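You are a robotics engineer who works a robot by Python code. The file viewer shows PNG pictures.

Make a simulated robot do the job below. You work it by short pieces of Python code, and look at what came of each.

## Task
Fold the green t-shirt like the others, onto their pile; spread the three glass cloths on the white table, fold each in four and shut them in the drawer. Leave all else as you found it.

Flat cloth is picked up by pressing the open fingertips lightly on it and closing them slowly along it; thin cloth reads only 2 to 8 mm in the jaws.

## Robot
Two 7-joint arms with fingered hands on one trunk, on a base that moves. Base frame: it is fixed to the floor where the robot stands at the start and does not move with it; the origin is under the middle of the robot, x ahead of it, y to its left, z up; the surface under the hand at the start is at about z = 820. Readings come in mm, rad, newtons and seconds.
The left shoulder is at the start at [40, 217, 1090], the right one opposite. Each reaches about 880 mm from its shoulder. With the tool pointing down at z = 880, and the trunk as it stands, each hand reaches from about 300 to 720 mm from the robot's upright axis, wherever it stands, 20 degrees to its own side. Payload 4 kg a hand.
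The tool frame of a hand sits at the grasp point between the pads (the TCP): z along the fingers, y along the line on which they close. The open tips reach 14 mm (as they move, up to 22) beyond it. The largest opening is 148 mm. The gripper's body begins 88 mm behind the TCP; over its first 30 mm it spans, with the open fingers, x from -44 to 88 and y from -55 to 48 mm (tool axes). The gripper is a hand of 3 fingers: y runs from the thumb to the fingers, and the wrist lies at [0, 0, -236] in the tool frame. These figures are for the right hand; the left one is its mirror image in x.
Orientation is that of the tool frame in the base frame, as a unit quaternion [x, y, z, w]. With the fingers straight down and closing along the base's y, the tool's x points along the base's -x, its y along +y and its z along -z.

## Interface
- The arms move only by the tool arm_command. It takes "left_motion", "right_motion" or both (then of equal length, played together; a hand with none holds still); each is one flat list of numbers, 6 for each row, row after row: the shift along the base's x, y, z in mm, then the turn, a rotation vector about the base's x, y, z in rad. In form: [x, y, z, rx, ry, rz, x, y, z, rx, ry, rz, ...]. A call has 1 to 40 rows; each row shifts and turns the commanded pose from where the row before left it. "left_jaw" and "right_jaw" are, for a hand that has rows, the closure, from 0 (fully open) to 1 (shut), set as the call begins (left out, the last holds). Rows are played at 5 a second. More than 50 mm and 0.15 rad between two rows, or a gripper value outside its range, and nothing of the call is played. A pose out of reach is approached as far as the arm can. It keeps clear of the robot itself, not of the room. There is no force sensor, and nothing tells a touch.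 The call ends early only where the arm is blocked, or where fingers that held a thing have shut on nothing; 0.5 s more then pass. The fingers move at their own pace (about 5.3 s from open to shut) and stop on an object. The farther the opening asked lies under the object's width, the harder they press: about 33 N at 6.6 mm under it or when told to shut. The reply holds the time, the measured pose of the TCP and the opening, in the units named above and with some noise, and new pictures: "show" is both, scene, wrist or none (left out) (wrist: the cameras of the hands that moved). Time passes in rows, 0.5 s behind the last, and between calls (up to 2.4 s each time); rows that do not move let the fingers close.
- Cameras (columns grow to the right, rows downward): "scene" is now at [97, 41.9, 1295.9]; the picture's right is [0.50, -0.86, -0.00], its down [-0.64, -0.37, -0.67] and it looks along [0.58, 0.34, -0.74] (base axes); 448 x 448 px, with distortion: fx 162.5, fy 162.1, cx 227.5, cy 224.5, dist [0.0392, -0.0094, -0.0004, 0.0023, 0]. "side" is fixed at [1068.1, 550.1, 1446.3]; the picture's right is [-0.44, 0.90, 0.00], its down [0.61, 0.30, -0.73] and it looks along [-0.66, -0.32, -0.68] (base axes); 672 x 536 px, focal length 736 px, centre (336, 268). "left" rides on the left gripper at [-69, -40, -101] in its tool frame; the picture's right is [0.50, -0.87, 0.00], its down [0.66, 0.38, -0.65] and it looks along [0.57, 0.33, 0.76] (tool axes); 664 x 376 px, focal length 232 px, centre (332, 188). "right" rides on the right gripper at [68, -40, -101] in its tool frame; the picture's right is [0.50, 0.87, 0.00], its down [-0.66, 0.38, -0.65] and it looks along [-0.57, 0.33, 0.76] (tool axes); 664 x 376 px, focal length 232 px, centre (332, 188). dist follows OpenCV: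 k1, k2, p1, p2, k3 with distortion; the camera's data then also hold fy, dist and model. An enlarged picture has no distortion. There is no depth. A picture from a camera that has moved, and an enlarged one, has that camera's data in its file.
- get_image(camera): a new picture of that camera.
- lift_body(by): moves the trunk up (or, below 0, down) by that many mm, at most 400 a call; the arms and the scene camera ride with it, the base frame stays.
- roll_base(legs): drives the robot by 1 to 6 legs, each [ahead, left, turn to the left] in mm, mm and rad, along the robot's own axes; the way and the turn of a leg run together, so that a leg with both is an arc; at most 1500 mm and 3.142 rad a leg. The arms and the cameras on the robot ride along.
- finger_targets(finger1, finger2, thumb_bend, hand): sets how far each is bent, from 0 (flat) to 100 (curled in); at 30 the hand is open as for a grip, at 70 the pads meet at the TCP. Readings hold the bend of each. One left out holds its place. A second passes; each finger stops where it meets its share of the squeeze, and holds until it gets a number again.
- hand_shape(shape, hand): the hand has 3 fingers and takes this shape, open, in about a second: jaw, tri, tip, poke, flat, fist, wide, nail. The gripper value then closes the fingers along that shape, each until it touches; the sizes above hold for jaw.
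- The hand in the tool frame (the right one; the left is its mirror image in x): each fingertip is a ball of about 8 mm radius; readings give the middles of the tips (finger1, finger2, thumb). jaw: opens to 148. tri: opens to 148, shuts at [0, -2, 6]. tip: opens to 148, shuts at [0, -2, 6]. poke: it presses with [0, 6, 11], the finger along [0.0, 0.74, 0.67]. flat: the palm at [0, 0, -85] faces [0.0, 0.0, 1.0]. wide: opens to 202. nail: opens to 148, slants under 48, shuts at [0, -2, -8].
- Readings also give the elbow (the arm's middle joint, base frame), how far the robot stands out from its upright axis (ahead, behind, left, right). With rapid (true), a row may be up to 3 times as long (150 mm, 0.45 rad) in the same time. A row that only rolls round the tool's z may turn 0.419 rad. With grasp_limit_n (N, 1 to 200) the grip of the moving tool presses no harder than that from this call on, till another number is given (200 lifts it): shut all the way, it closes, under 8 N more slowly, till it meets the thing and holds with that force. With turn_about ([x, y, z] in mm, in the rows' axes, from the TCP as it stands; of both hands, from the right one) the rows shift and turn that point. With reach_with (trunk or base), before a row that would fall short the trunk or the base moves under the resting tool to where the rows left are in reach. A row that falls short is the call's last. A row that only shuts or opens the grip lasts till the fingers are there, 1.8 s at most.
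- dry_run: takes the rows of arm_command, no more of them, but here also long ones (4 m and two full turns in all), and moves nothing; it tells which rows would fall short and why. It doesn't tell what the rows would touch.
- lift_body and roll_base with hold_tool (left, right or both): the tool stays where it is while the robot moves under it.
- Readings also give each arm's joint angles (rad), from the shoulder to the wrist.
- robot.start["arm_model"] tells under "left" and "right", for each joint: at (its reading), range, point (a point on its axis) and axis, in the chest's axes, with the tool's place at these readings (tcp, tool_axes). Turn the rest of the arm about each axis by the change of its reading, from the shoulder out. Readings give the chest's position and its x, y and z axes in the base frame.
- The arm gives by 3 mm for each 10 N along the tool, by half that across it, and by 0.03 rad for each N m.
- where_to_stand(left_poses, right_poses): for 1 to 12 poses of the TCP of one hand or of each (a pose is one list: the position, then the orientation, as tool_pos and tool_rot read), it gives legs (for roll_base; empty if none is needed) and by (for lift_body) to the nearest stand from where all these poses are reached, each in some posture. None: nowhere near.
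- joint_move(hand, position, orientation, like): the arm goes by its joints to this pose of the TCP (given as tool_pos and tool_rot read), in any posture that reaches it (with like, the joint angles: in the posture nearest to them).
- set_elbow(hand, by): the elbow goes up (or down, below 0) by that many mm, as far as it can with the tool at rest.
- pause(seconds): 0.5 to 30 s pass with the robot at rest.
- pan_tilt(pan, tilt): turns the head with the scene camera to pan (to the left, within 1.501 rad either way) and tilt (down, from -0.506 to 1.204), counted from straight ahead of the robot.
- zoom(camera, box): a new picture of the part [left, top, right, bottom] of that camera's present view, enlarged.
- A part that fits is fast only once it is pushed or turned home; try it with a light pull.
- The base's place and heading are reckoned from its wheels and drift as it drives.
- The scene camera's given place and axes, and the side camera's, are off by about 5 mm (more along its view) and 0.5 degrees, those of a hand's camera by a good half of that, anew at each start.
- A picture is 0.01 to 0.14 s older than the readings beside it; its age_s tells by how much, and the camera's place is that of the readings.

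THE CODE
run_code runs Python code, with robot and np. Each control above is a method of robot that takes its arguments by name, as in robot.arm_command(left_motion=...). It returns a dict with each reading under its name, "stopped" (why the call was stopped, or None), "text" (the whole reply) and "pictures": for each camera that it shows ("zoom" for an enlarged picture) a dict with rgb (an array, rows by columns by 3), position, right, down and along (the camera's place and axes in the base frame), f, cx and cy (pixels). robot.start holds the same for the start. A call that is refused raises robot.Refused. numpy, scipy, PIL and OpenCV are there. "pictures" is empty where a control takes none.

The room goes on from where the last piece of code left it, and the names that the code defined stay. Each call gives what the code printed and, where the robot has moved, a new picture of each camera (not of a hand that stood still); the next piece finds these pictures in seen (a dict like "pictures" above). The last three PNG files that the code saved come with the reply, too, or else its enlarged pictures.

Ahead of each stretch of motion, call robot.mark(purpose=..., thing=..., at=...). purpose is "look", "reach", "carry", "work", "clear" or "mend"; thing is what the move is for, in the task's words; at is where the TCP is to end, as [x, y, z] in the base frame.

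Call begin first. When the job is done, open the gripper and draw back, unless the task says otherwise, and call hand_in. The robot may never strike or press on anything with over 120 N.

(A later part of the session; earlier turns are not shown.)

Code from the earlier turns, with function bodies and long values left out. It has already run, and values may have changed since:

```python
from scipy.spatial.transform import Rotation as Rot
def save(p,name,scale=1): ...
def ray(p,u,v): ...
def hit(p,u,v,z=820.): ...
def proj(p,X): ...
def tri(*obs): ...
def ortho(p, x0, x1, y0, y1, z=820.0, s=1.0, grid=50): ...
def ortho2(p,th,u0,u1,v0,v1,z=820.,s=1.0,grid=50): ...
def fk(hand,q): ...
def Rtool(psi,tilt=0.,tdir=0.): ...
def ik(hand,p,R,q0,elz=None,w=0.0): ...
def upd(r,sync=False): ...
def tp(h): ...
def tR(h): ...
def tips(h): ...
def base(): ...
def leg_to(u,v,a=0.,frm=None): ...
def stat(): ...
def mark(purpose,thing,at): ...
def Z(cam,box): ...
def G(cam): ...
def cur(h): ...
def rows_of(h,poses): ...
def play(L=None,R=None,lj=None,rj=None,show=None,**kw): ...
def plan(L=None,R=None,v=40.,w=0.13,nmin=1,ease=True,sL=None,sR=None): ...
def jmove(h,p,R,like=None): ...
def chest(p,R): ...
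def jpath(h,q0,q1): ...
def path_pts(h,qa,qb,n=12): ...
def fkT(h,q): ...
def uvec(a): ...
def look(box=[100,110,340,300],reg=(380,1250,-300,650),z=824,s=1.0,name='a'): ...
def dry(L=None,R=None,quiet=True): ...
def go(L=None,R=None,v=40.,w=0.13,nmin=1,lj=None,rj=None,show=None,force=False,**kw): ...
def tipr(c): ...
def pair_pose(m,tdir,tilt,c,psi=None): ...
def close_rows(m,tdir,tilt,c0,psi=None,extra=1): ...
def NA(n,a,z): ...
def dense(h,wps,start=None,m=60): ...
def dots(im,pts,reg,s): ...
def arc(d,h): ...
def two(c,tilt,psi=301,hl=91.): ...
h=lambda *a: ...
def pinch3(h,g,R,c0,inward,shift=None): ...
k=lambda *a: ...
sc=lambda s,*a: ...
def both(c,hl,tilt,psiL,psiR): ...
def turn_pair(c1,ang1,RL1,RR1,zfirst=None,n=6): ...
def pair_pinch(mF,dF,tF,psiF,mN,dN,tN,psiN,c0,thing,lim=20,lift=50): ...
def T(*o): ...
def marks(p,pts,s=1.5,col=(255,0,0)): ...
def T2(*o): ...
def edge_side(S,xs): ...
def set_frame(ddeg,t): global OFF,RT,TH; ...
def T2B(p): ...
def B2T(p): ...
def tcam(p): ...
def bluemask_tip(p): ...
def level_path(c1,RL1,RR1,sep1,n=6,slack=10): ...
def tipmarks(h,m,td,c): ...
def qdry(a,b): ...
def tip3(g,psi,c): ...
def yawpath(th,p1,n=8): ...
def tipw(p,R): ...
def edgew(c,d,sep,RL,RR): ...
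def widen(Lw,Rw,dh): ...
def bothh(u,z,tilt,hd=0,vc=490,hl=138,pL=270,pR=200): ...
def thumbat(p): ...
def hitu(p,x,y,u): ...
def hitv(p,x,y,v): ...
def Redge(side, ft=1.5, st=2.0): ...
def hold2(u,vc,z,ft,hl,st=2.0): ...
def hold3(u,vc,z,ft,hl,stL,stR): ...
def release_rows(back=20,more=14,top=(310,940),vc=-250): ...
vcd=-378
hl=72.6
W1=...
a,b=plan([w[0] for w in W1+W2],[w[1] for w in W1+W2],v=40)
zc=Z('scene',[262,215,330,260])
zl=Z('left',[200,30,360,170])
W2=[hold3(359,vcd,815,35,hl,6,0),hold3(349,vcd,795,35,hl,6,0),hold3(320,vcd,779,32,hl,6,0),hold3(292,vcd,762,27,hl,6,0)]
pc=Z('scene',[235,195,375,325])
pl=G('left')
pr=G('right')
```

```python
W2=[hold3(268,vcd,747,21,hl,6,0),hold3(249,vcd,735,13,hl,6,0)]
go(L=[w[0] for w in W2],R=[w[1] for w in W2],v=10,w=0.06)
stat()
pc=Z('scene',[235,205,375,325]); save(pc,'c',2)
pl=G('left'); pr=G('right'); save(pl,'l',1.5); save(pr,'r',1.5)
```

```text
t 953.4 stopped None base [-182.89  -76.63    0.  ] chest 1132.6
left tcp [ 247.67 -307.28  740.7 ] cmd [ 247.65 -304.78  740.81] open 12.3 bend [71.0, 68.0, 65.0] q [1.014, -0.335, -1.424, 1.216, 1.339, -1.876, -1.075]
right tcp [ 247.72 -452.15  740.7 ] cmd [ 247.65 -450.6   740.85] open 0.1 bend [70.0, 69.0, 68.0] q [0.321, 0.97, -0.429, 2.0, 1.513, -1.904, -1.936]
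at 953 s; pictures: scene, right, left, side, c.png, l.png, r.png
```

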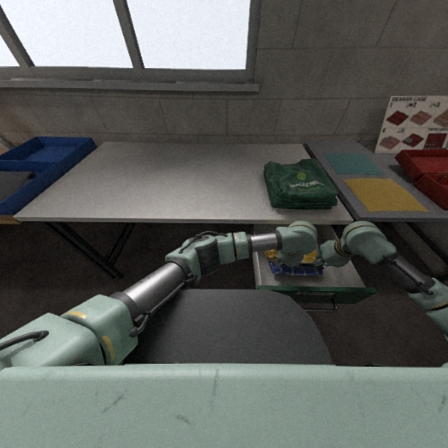

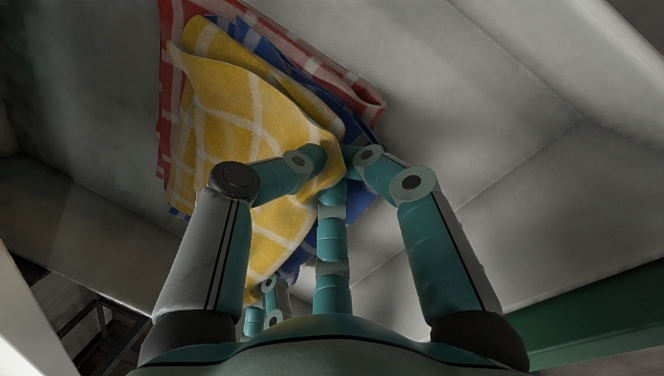

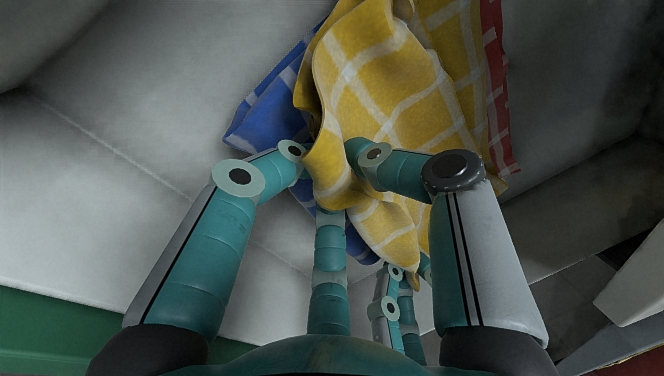

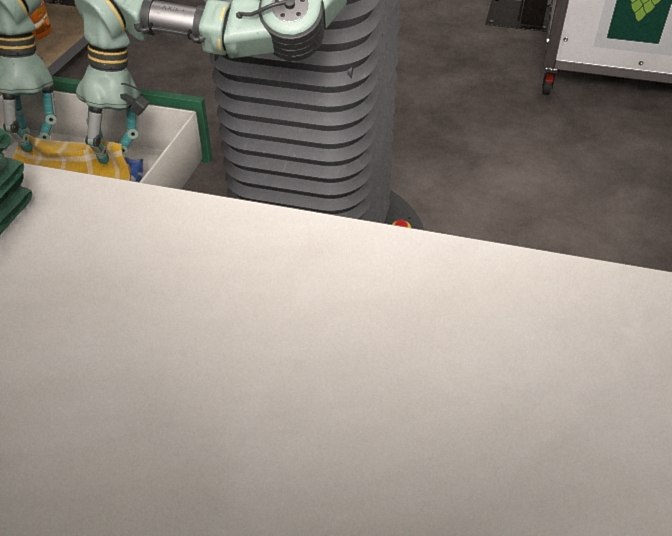

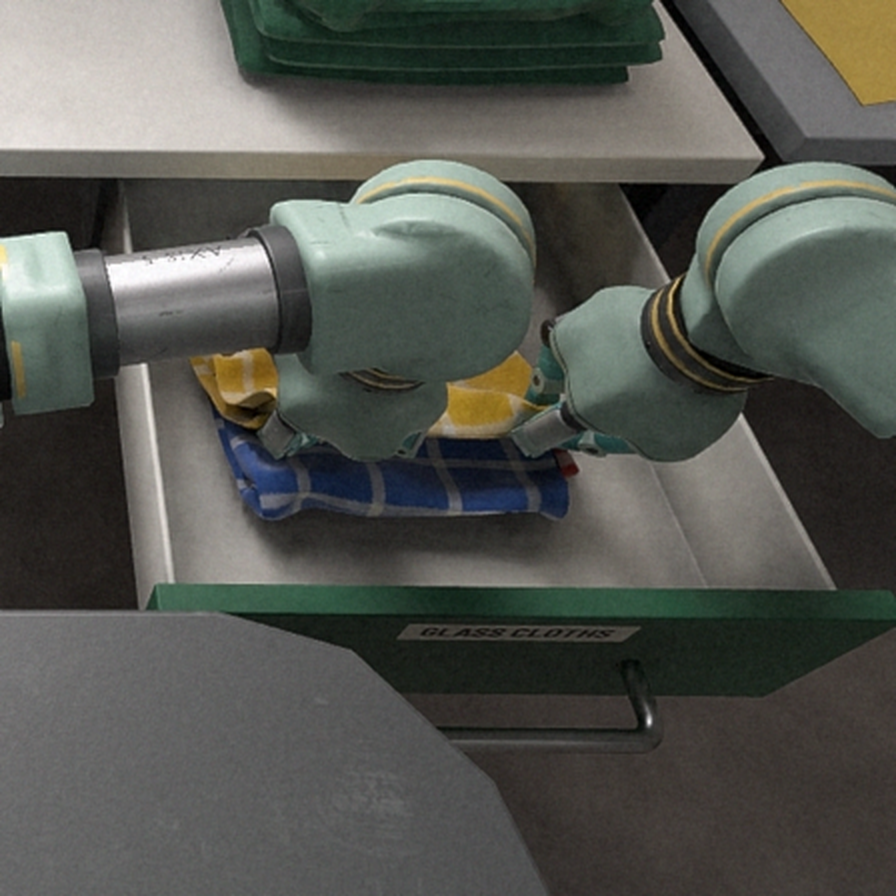

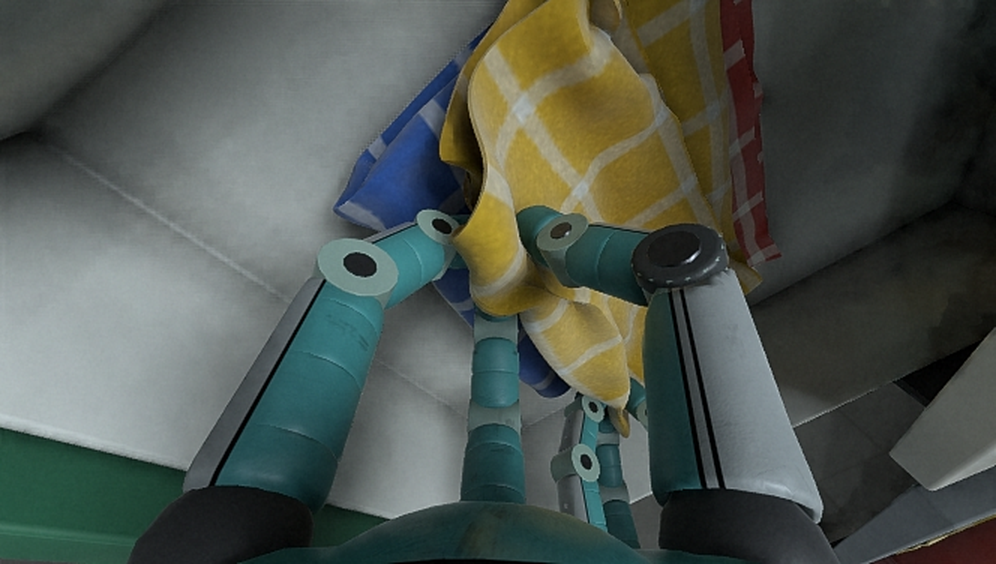

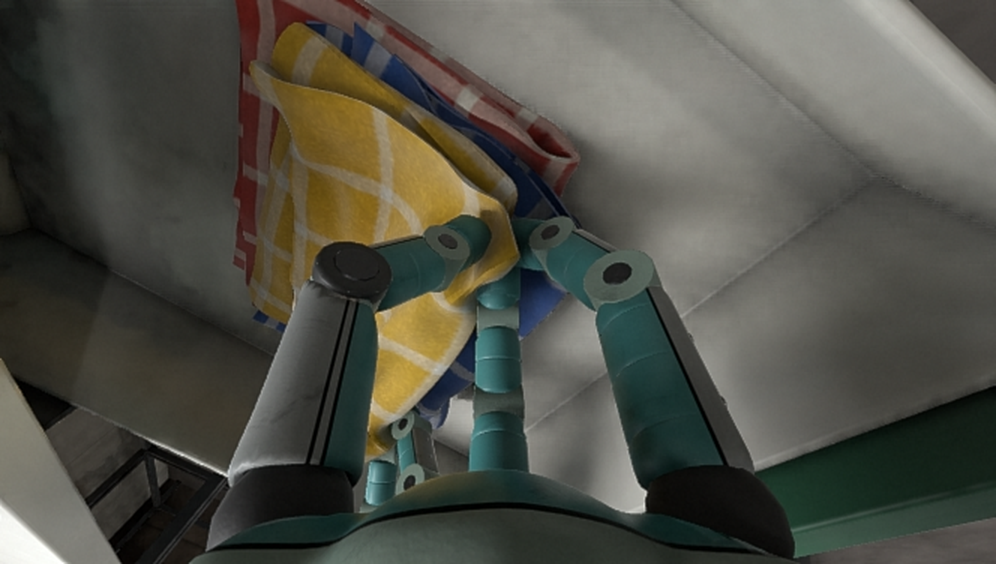

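```python
mark('clear','yellow glass cloth',[218,vcd+hl,816])
a,b=release_rows(back=20,more=18); print(dry(a,b)); play(a,b,lj=0.7,rj=0.7)
stat()
pc=Z('scene',[235,205,375,325]); save(pc,'c',2)
pl=G('left'); pr=G('right'); save(pl,'l',1.5); save(pr,'r',1.5)
```

```text
True
t 956.4 stopped None base [-182.89  -76.63    0.  ] chest 1132.8
left tcp [ 217.27 -306.46  815.8 ] cmd [ 217.65 -304.78  815.81] open 45.1 bend [58.0, 58.0, 58.0] q [1.136, -0.33, -1.403, 1.429, 1.592, -2.117, -0.791]
right tcp [ 217.45 -452.36  815.1 ] cmd [ 217.65 -450.6   815.85] open 45.9 bend [58.0, 58.0, 58.0] q [0.394, 1.133, -0.419, 2.196, 1.752, -2.012, -1.735]
at 956 s; pictures: scene, right, left, side, c.png, l.png, r.png
```

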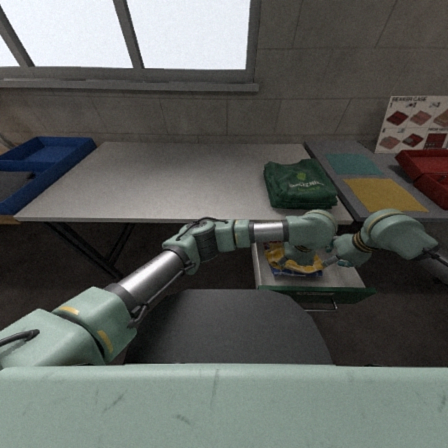

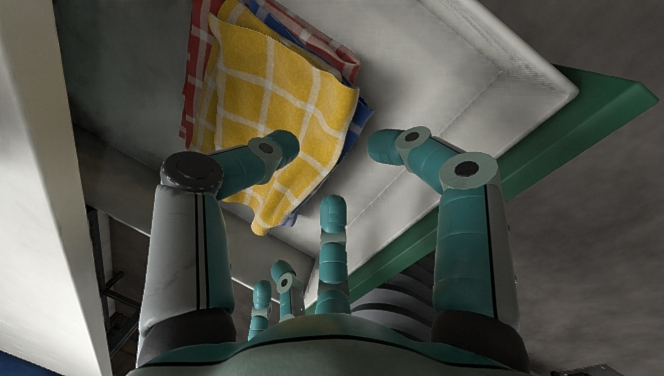

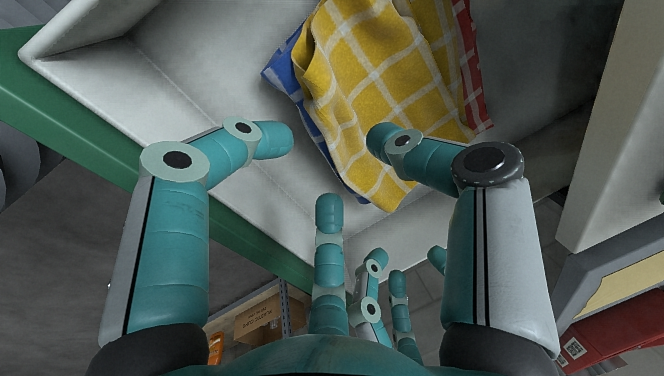

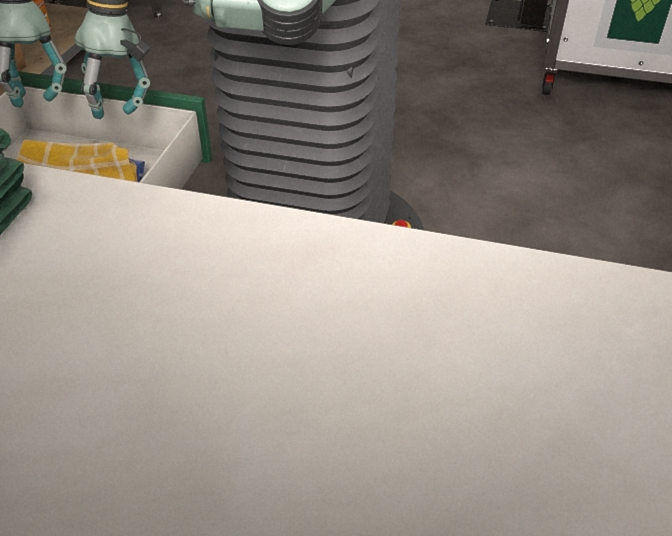

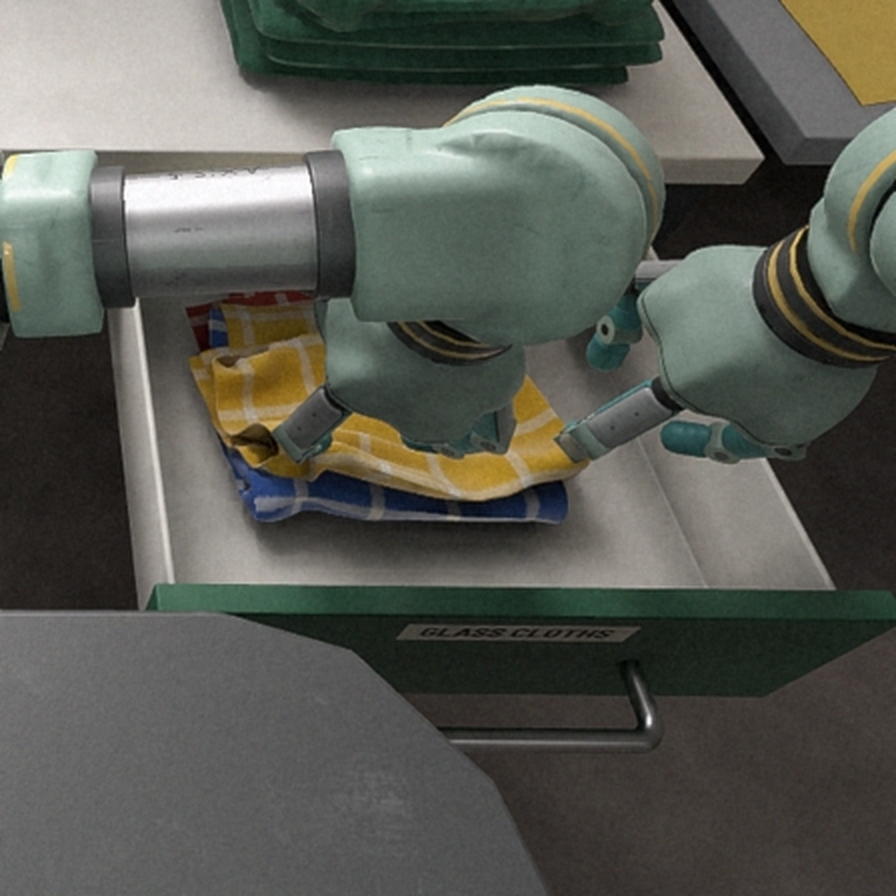

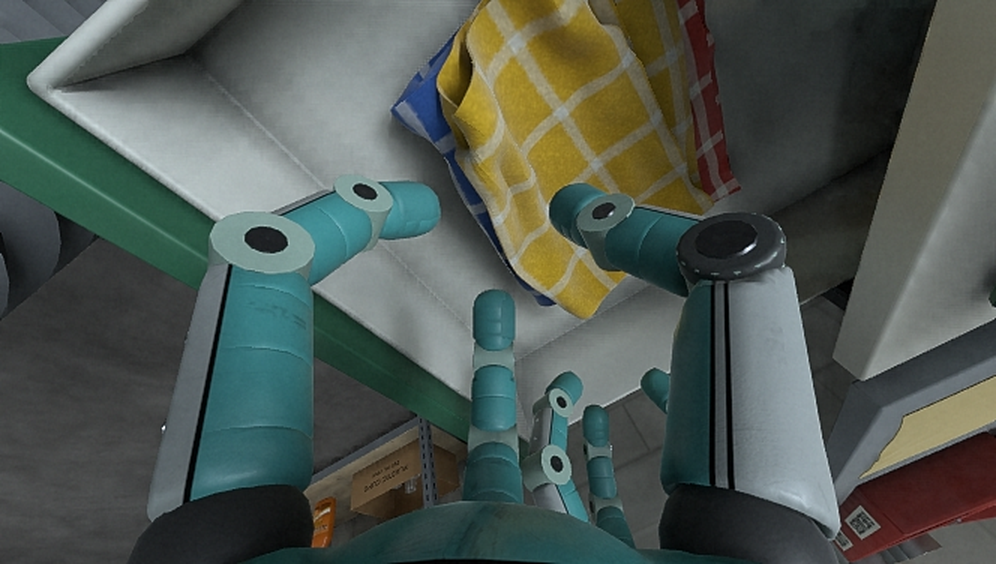

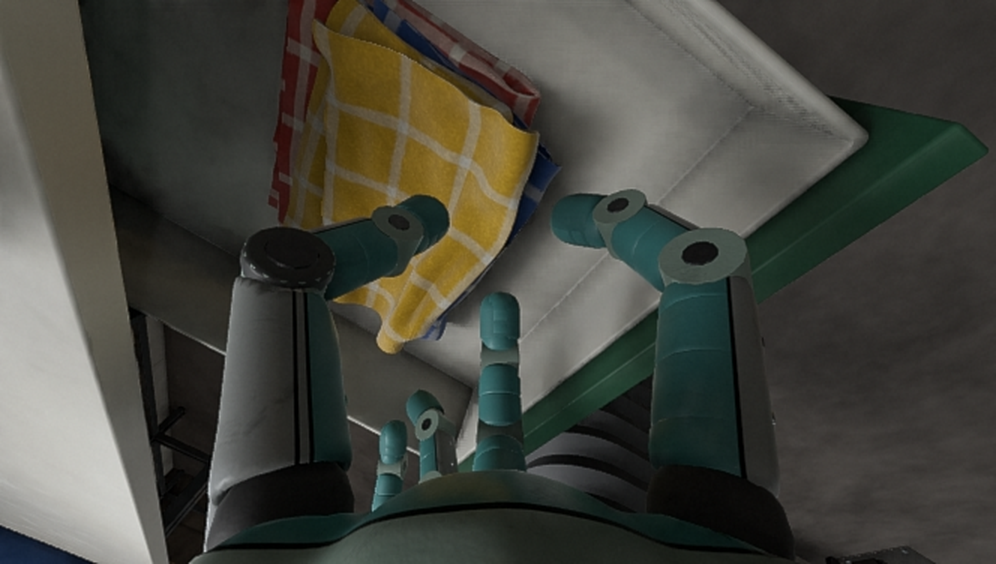

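```python
zs=Z('side',[0,110,160,200]); save(zs,'zs',1.3)
zl=Z('left',[250,0,520,230]); save(zl,'zl',1.5)
def hpose(u,v,z,ft):
    R=Rtool(180,ft,0); return (np.array([u,v,z])+2*R[:,2]+5.5*R[:,1],R)
def bp(p,R):
    return list(map(float,T2B(p)))+list(map(float,Rot.from_matrix(R).as_quat()))
```

```text
at 956 s; pictures: zs.png, zl.png
```

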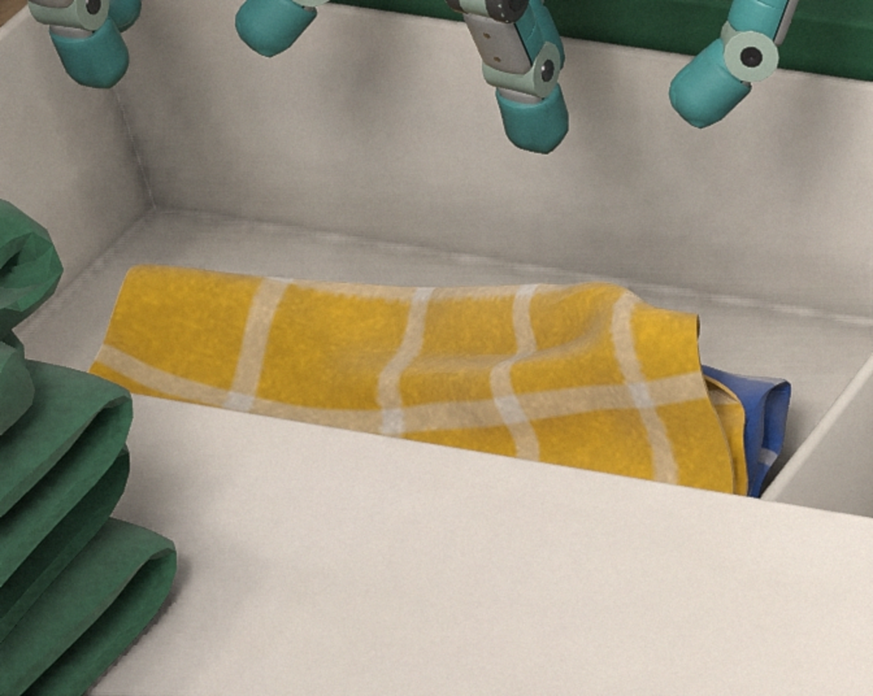

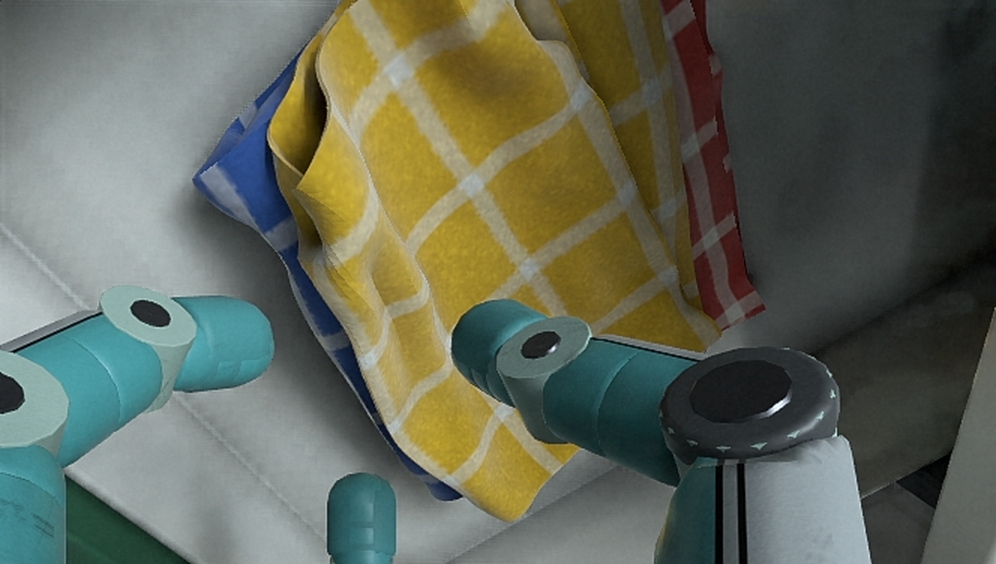

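```python
print('left corner',T2((zs,1.3,698,317),(zl,1.5,300,190)))
print('right corner',T2((zs,1.3,130,267),(zl,1.5,515,520)))
print('stripe',T2((zs,1.3,628,291),(zl,1.5,333,256)))
for ft in (5,15,25,36):
    W=[([190,-440,860],Rtool(180,12,0)),([60,-400,850],Rtool(180,min(ft,15),0)),hpose(66,-385,727,ft),hpose(200,-385,727,max(ft,25)),hpose(366,-385,727,36)]
    a,b=plan(None,W,v=45); print(ft,len(b),dry(None,b))
```

```text
left corner (array([ 232.9, -277.8,  747.1]), [2.2, 2.2])
right corner (array([ 235.7, -479.5,  731.5]), [2.5, 2.5])
stripe (array([ 231.4, -299.2,  751.2]), [4.2, 4.2])
dry: right hand would fall short: row 4, 5 (row 4: joint 4 at its end (1 is at the shoulder); short by 21.0 mm and 0.017 rad; another posture of the arm reaches the last pose; with reach_with the robot looks for a place from which the rows are in reach)
right 
5 16 False
dry: right hand would fall short: row 4, 5 (row 4: joint 4 at its end (1 is at the shoulder); short by 46.0 mm and 0.017 rad; another posture of the arm reaches the last pose; with reach_with the robot looks for a place from which the rows are in reach)
right 
15 15 False
dry: right hand would fall short: row 4, 5 (row 4: joint 4 at its end (1 is at the shoulder); short by 46.0 mm and 0.017 rad; another posture of the arm reaches the last pose; with reach_with the robot looks for a place from which the rows are in reach)
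right 
25 15 False
dry: right hand would fall short: row 4, 5, 6, 7 (row 4: joint 4 at its end (1 is at the shoulder); short by 39.0 mm and 0.017 rad; another posture of the arm reaches the last pose; with reach_with the robot looks for a place from which the rows are in reach)
right 
36 16 False
at 956 s; pictures: scene, side
```

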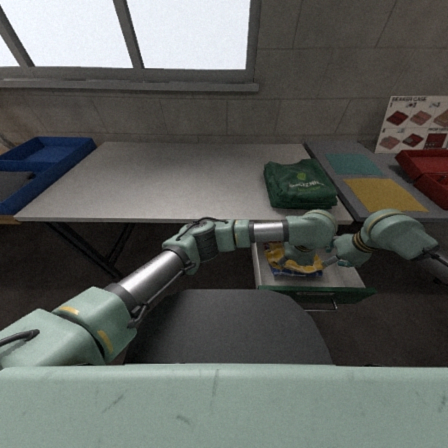

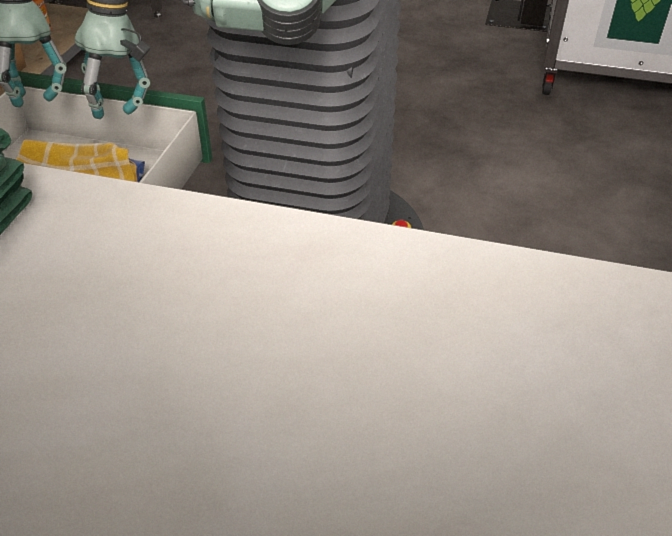

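```python
mark('clear','yellow glass cloth',[300,110,905])
L=[([240,-285,875],Redge('L',13,6)),([300,-120,905],Redge('L',9,3)),([300,110,905],Redge('L',5,2))]
R=[([212,-462,850],Redge('R',13,0)),([200,-480,870],Redge('R',13,0)),([190,-490,875],Redge('R',13,0))]
go(L=L,R=R,v=40,lj=0.5,rj=0.5)
stat()
pc=Z('scene',[245,215,365,315]); save(pc,'c',2)
pr=G('right'); save(pr,'r',1.5)
ims=[ortho(p,150,450,-540,-200,z=715,s=2.2) for p in (pc,pr)]
save(np.concatenate(ims,1),'o')
```

```text
t 960.0 stopped None base [-182.89  -76.63    0.  ] chest 1133.9
left tcp [299.94 108.15 905.1 ] cmd [300. 110. 905.] open 73.4 bend [50.0, 50.0, 50.0] q [1.267, 0.672, -1.112, 1.922, 2.208, -2.316, -1.145]
right tcp [ 190.82 -491.34  875.  ] cmd [ 190. -490.  875.] open 73.9 bend [50.0, 50.0, 50.0] q [0.314, 1.384, -0.279, 2.238, 1.895, -1.861, -1.841]
at 960 s; pictures: scene, right, left, side, c.png, r.png, o.png
```

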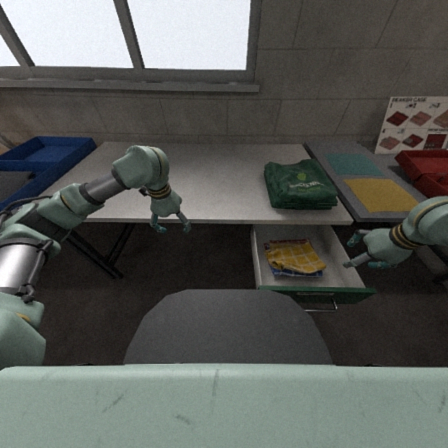

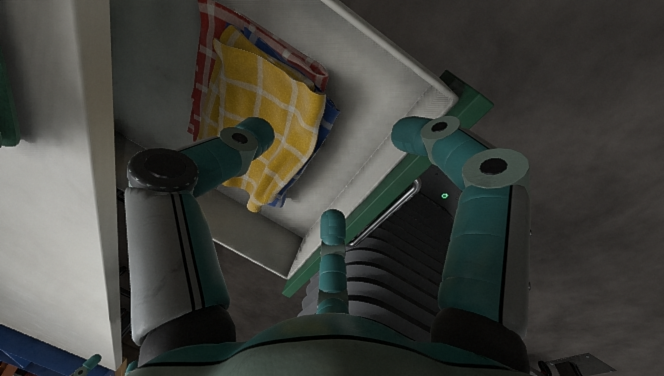

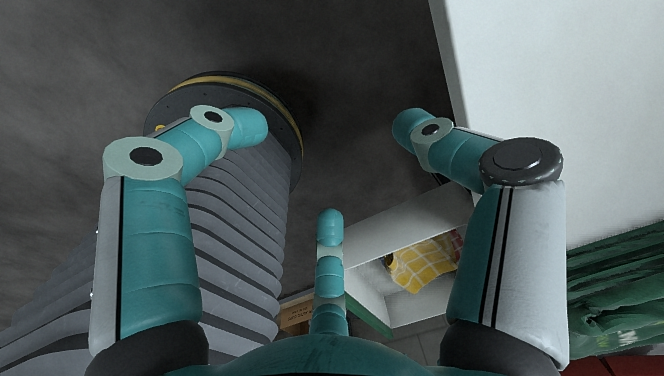

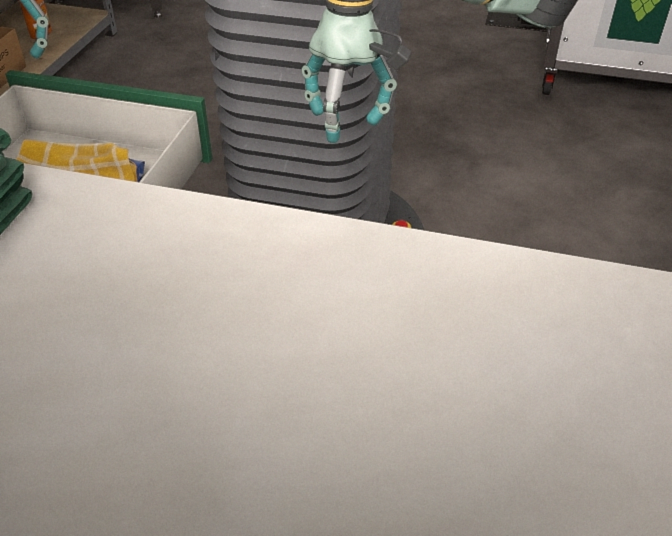

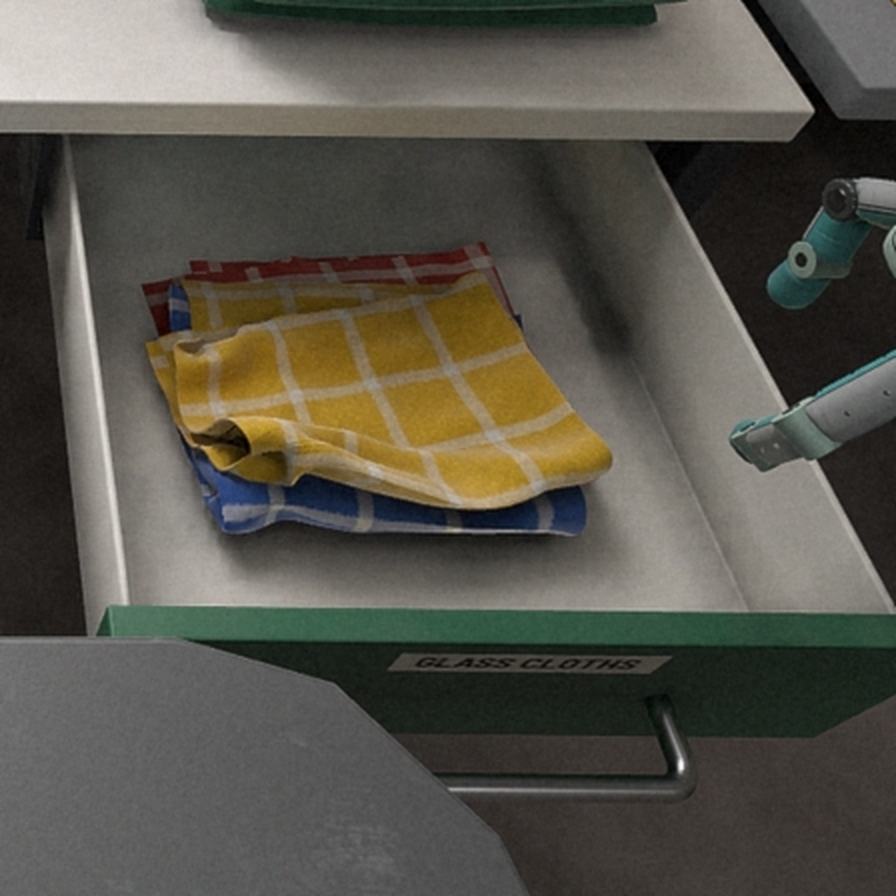

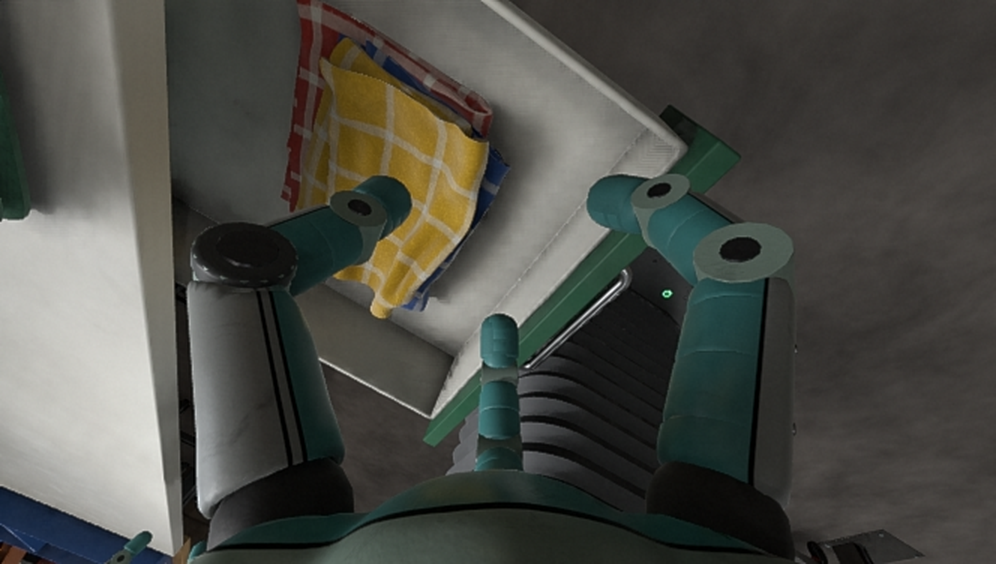

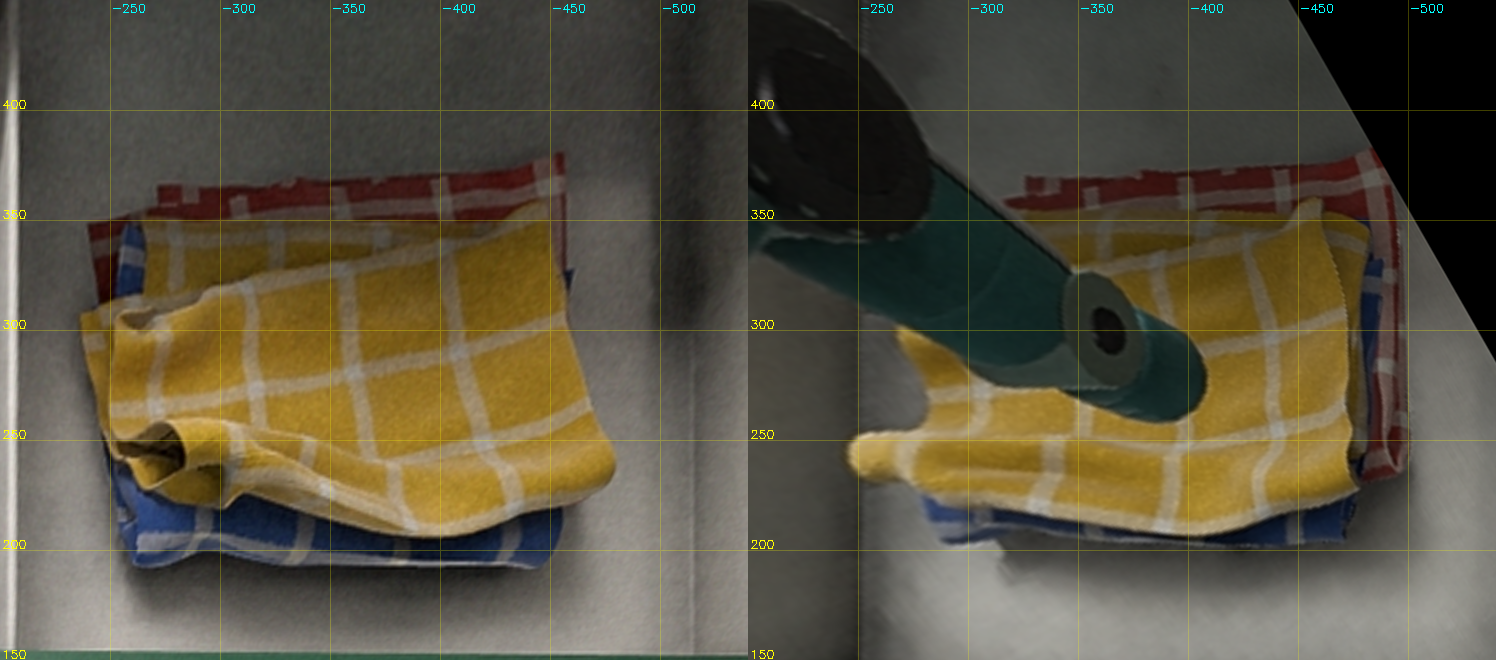

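```python
zc=Z('scene',[262,236,310,282]); save(zc,'c',2)
zr=Z('right',[205,110,325,230]); save(zr,'r',1.6)
zl=Z('left',[370,225,470,305]); save(zl,'l',1.6)
```

```text
at 960 s; pictures: c.png, r.png, l.png
```

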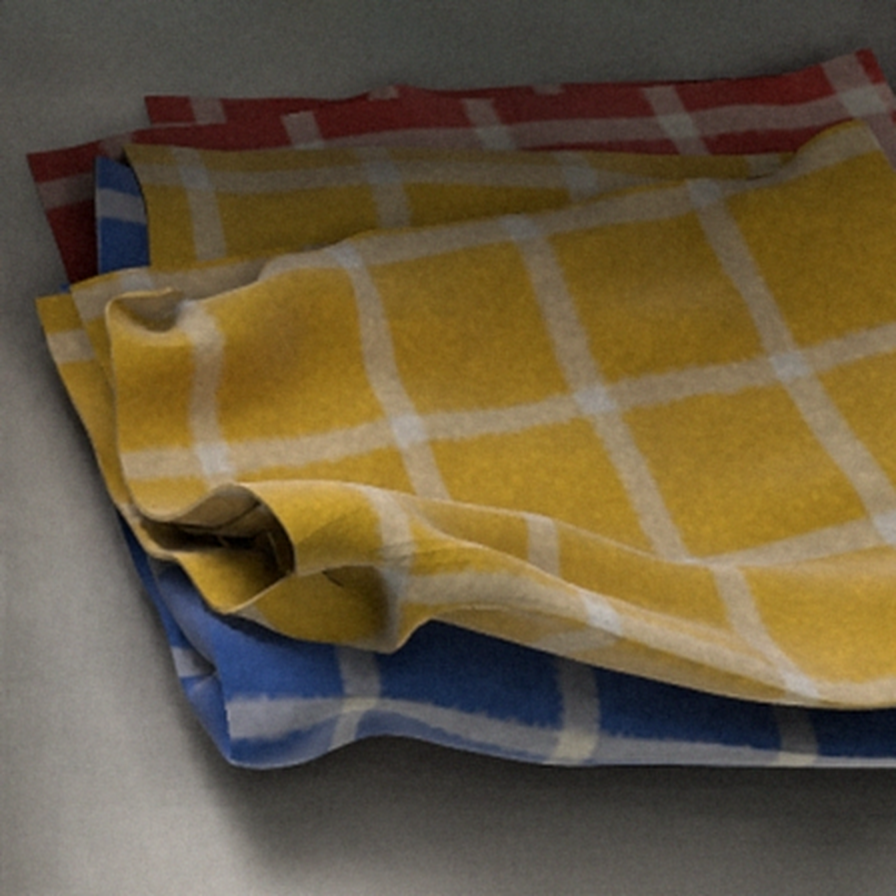

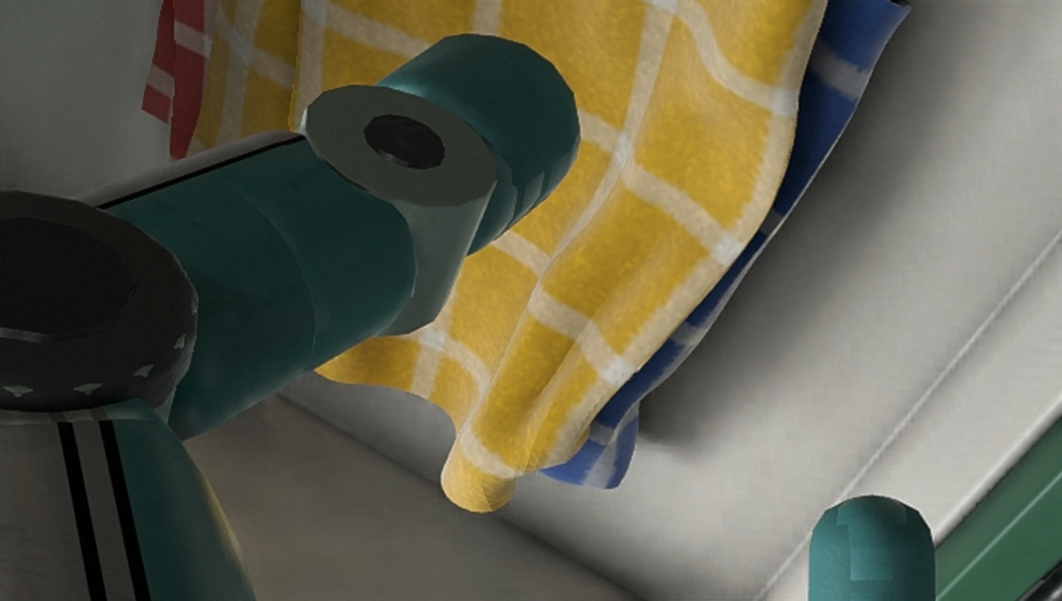

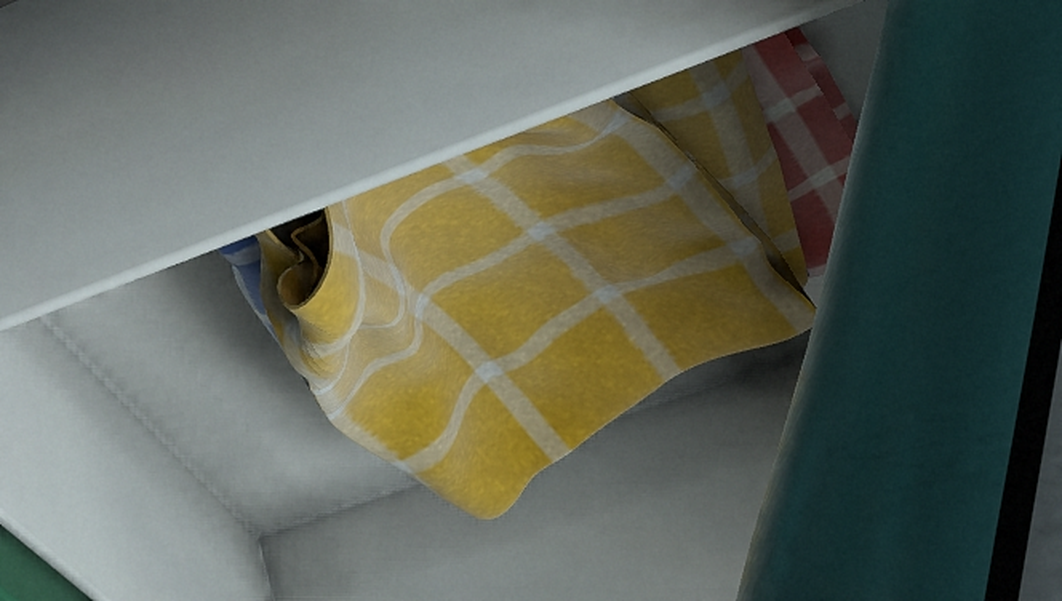

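```python
print(T2((zc,2,407,430),(zl,1.6,472,175)))
print(T2((zc,2,595,400),(zl,1.6,540,231)))
print(T2((zc,2,790,365),(zl,1.6,605,293)))
print(T2((zc,2,213,462),(zr,1.6,433,338)))
print('ridge top',T2((zc,2,262,497),(zl,1.6,318,288)), T2((zc,2,385,510),(zr,1.6,485,465)))
print('nose',T2((zc,2,597,610),(zr,1.6,620,372)),T2((zc,2,800,688),(zr,1.6,728,250)))
print('blue nose',T2((zc,2,235,760),(zr,1.6,612,487)))
print('valley',T2((zc,2,700,565),(zl,1.6,420,305)))
```

```text
(array([ 286.8, -324.7,  696.4]), [3.1, 3.1])
(array([ 296. , -371.7,  695.2]), [3.3, 3.3])
(array([ 304.5, -419.8,  697.4]), [3.4, 3.4])
(array([ 280.3, -278.9,  686.5]), [0.3, 0.3])
ridge top (array([ 241.1, -270.6,  746.1]), [1.9, 1.9]) (array([ 239.1, -297. ,  740.4]), [0.1, 0.1])
nose (array([ 220.8, -342.3,  727.7]), [1.7, 1.7]) (array([ 211.5, -387.4,  713. ]), [0.3, 0.3])
blue nose (array([ 203.8, -268.2,  694. ]), [0.2, 0.2])
valley (array([ 250.1, -381.9,  699.8]), [2.5, 2.5])
at 960 s; pictures: none, as the robot has not moved
```

```python
Rs=Redge('R',12,0)
A=[([240,-400,850],Rs),tipw([282,-305,780],Rs),tipw([284,-295,728],Rs)]
B=[tipw([245,-294,727],Rs),tipw([208,-293,723],Rs),tipw([198,-296,745],Rs),tipw([200,-330,820],Rs)]
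a,b=plan(None,A+B,v=25); print(dry(None,b))
mark('work','yellow glass cloth',[283,-295,734])
go(R=A,v=20,rj=0.92)
stat(); print(tips('right'))
pr=G('right'); save(pr,'r',1.5); save(Z('side',[0,90,180,210]),'s',1.3); save(Z('scene',[245,215,365,315]),'c',2)
```

```text
True
t 964.1 stopped None base [-182.89  -76.63    0.  ] chest 1132.4
left tcp [300.41 108.57 904.5 ] cmd [300. 110. 905.] open 73.4 bend [50.0, 50.0, 50.0] q [1.271, 0.672, -1.114, 1.922, 2.211, -2.316, -1.141]
right tcp [ 283.19 -295.89  733.2 ] cmd [ 282.75 -295.    733.87] open 11.2 bend [67.0, 67.0, 67.0] q [0.592, 0.635, -0.747, 1.976, 1.51, -2.206, -1.51]
[[ 277.76 -308.17  725.73]
 [ 278.71 -283.67  726.02]
 [ 298.06 -296.37  730.71]]
at 964 s; pictures: scene, right, side, r.png, s.png, c.png
```

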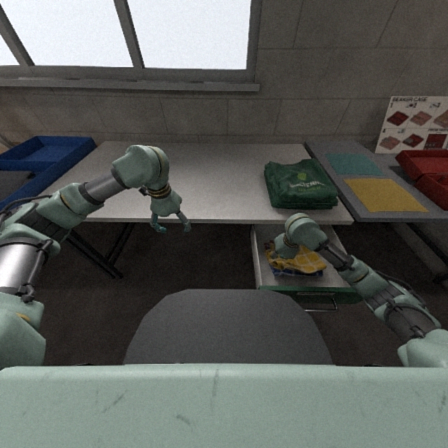

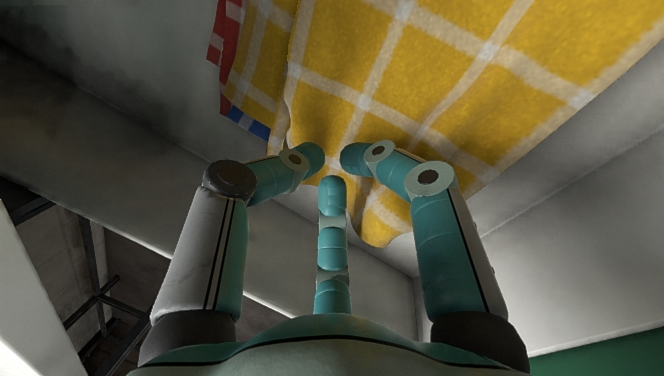

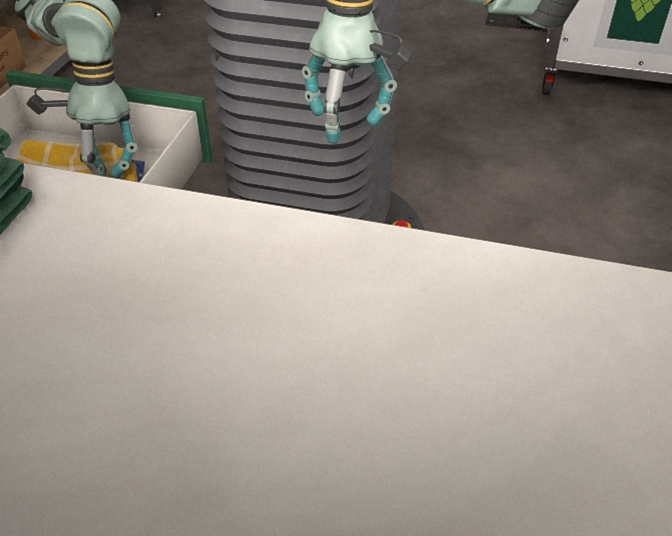

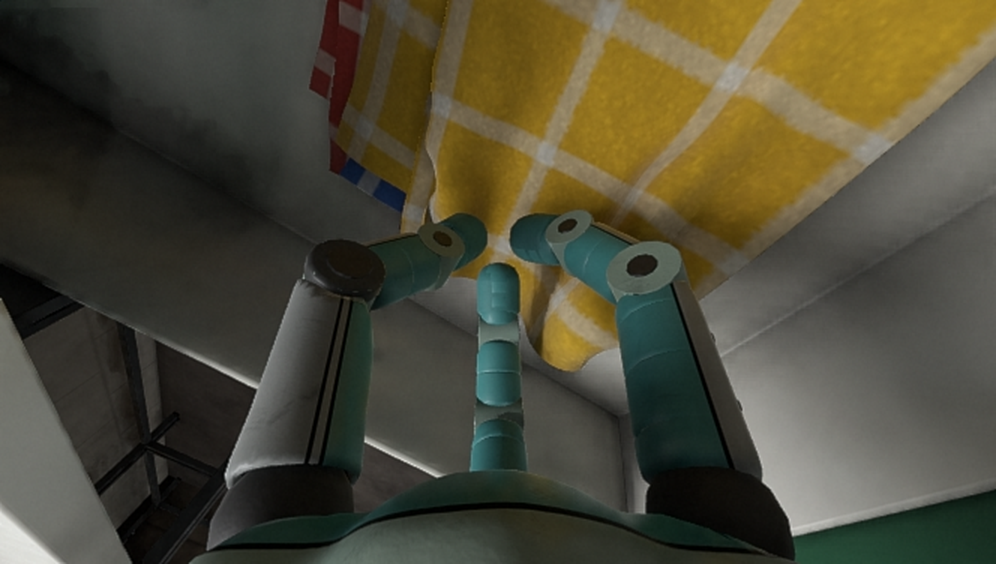

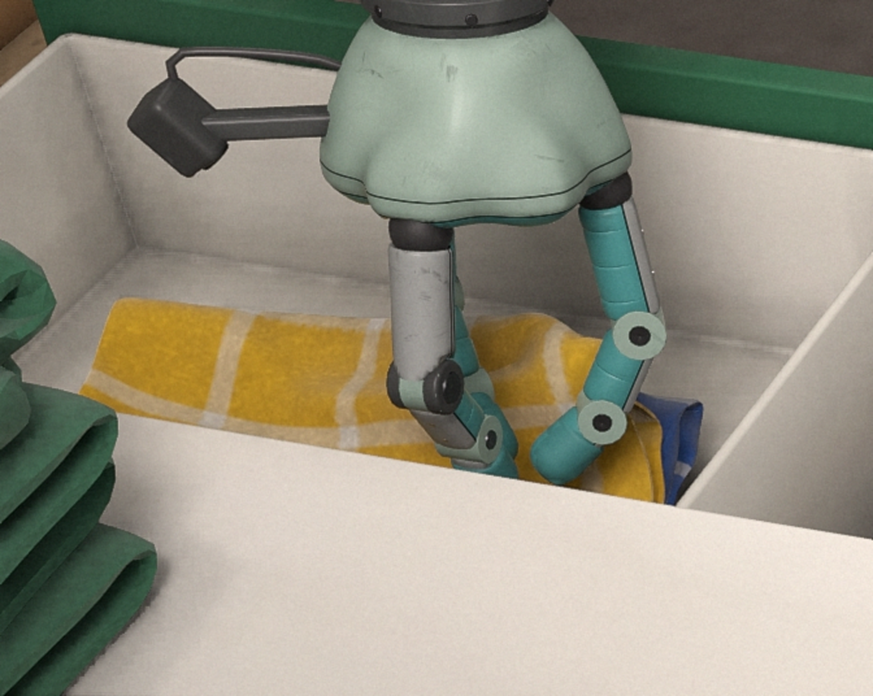

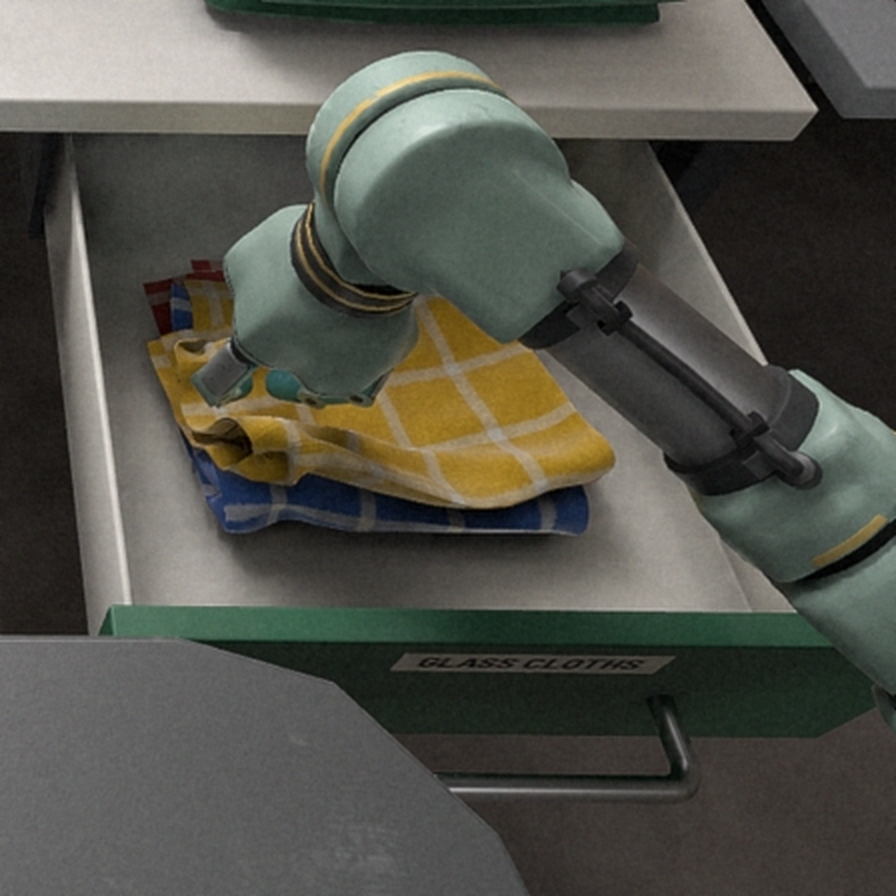

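```python
mark('work','yellow glass cloth',[222,-293,731])
go(R=[tipw([250,-294,728],Rs),tipw([224,-293,726],Rs)],v=7)
stat(); print(tips('right'))
pr=G('right'); save(pr,'r',1.5); save(Z('side',[0,90,180,210]),'s',1.3); save(Z('scene',[255,230,335,300]),'c',2)
```

```text
t 966.5 stopped None base [-182.89  -76.63    0.  ] chest 1132.6
left tcp [300.28 108.39 904.5 ] cmd [300. 110. 905.] open 73.4 bend [50.0, 50.0, 50.0] q [1.271, 0.672, -1.112, 1.922, 2.21, -2.316, -1.143]
right tcp [ 223.76 -294.58  732.  ] cmd [ 222.75 -293.    731.87] open 11.3 bend [67.0, 67.0, 67.0] q [0.506, 0.714, -0.785, 2.183, 1.525, -2.243, -1.349]
[[ 218.37 -306.86  724.51]
 [ 219.28 -282.36  724.83]
 [ 238.64 -295.03  729.54]]
at 967 s; pictures: scene, right, side, r.png, s.png, c.png
```

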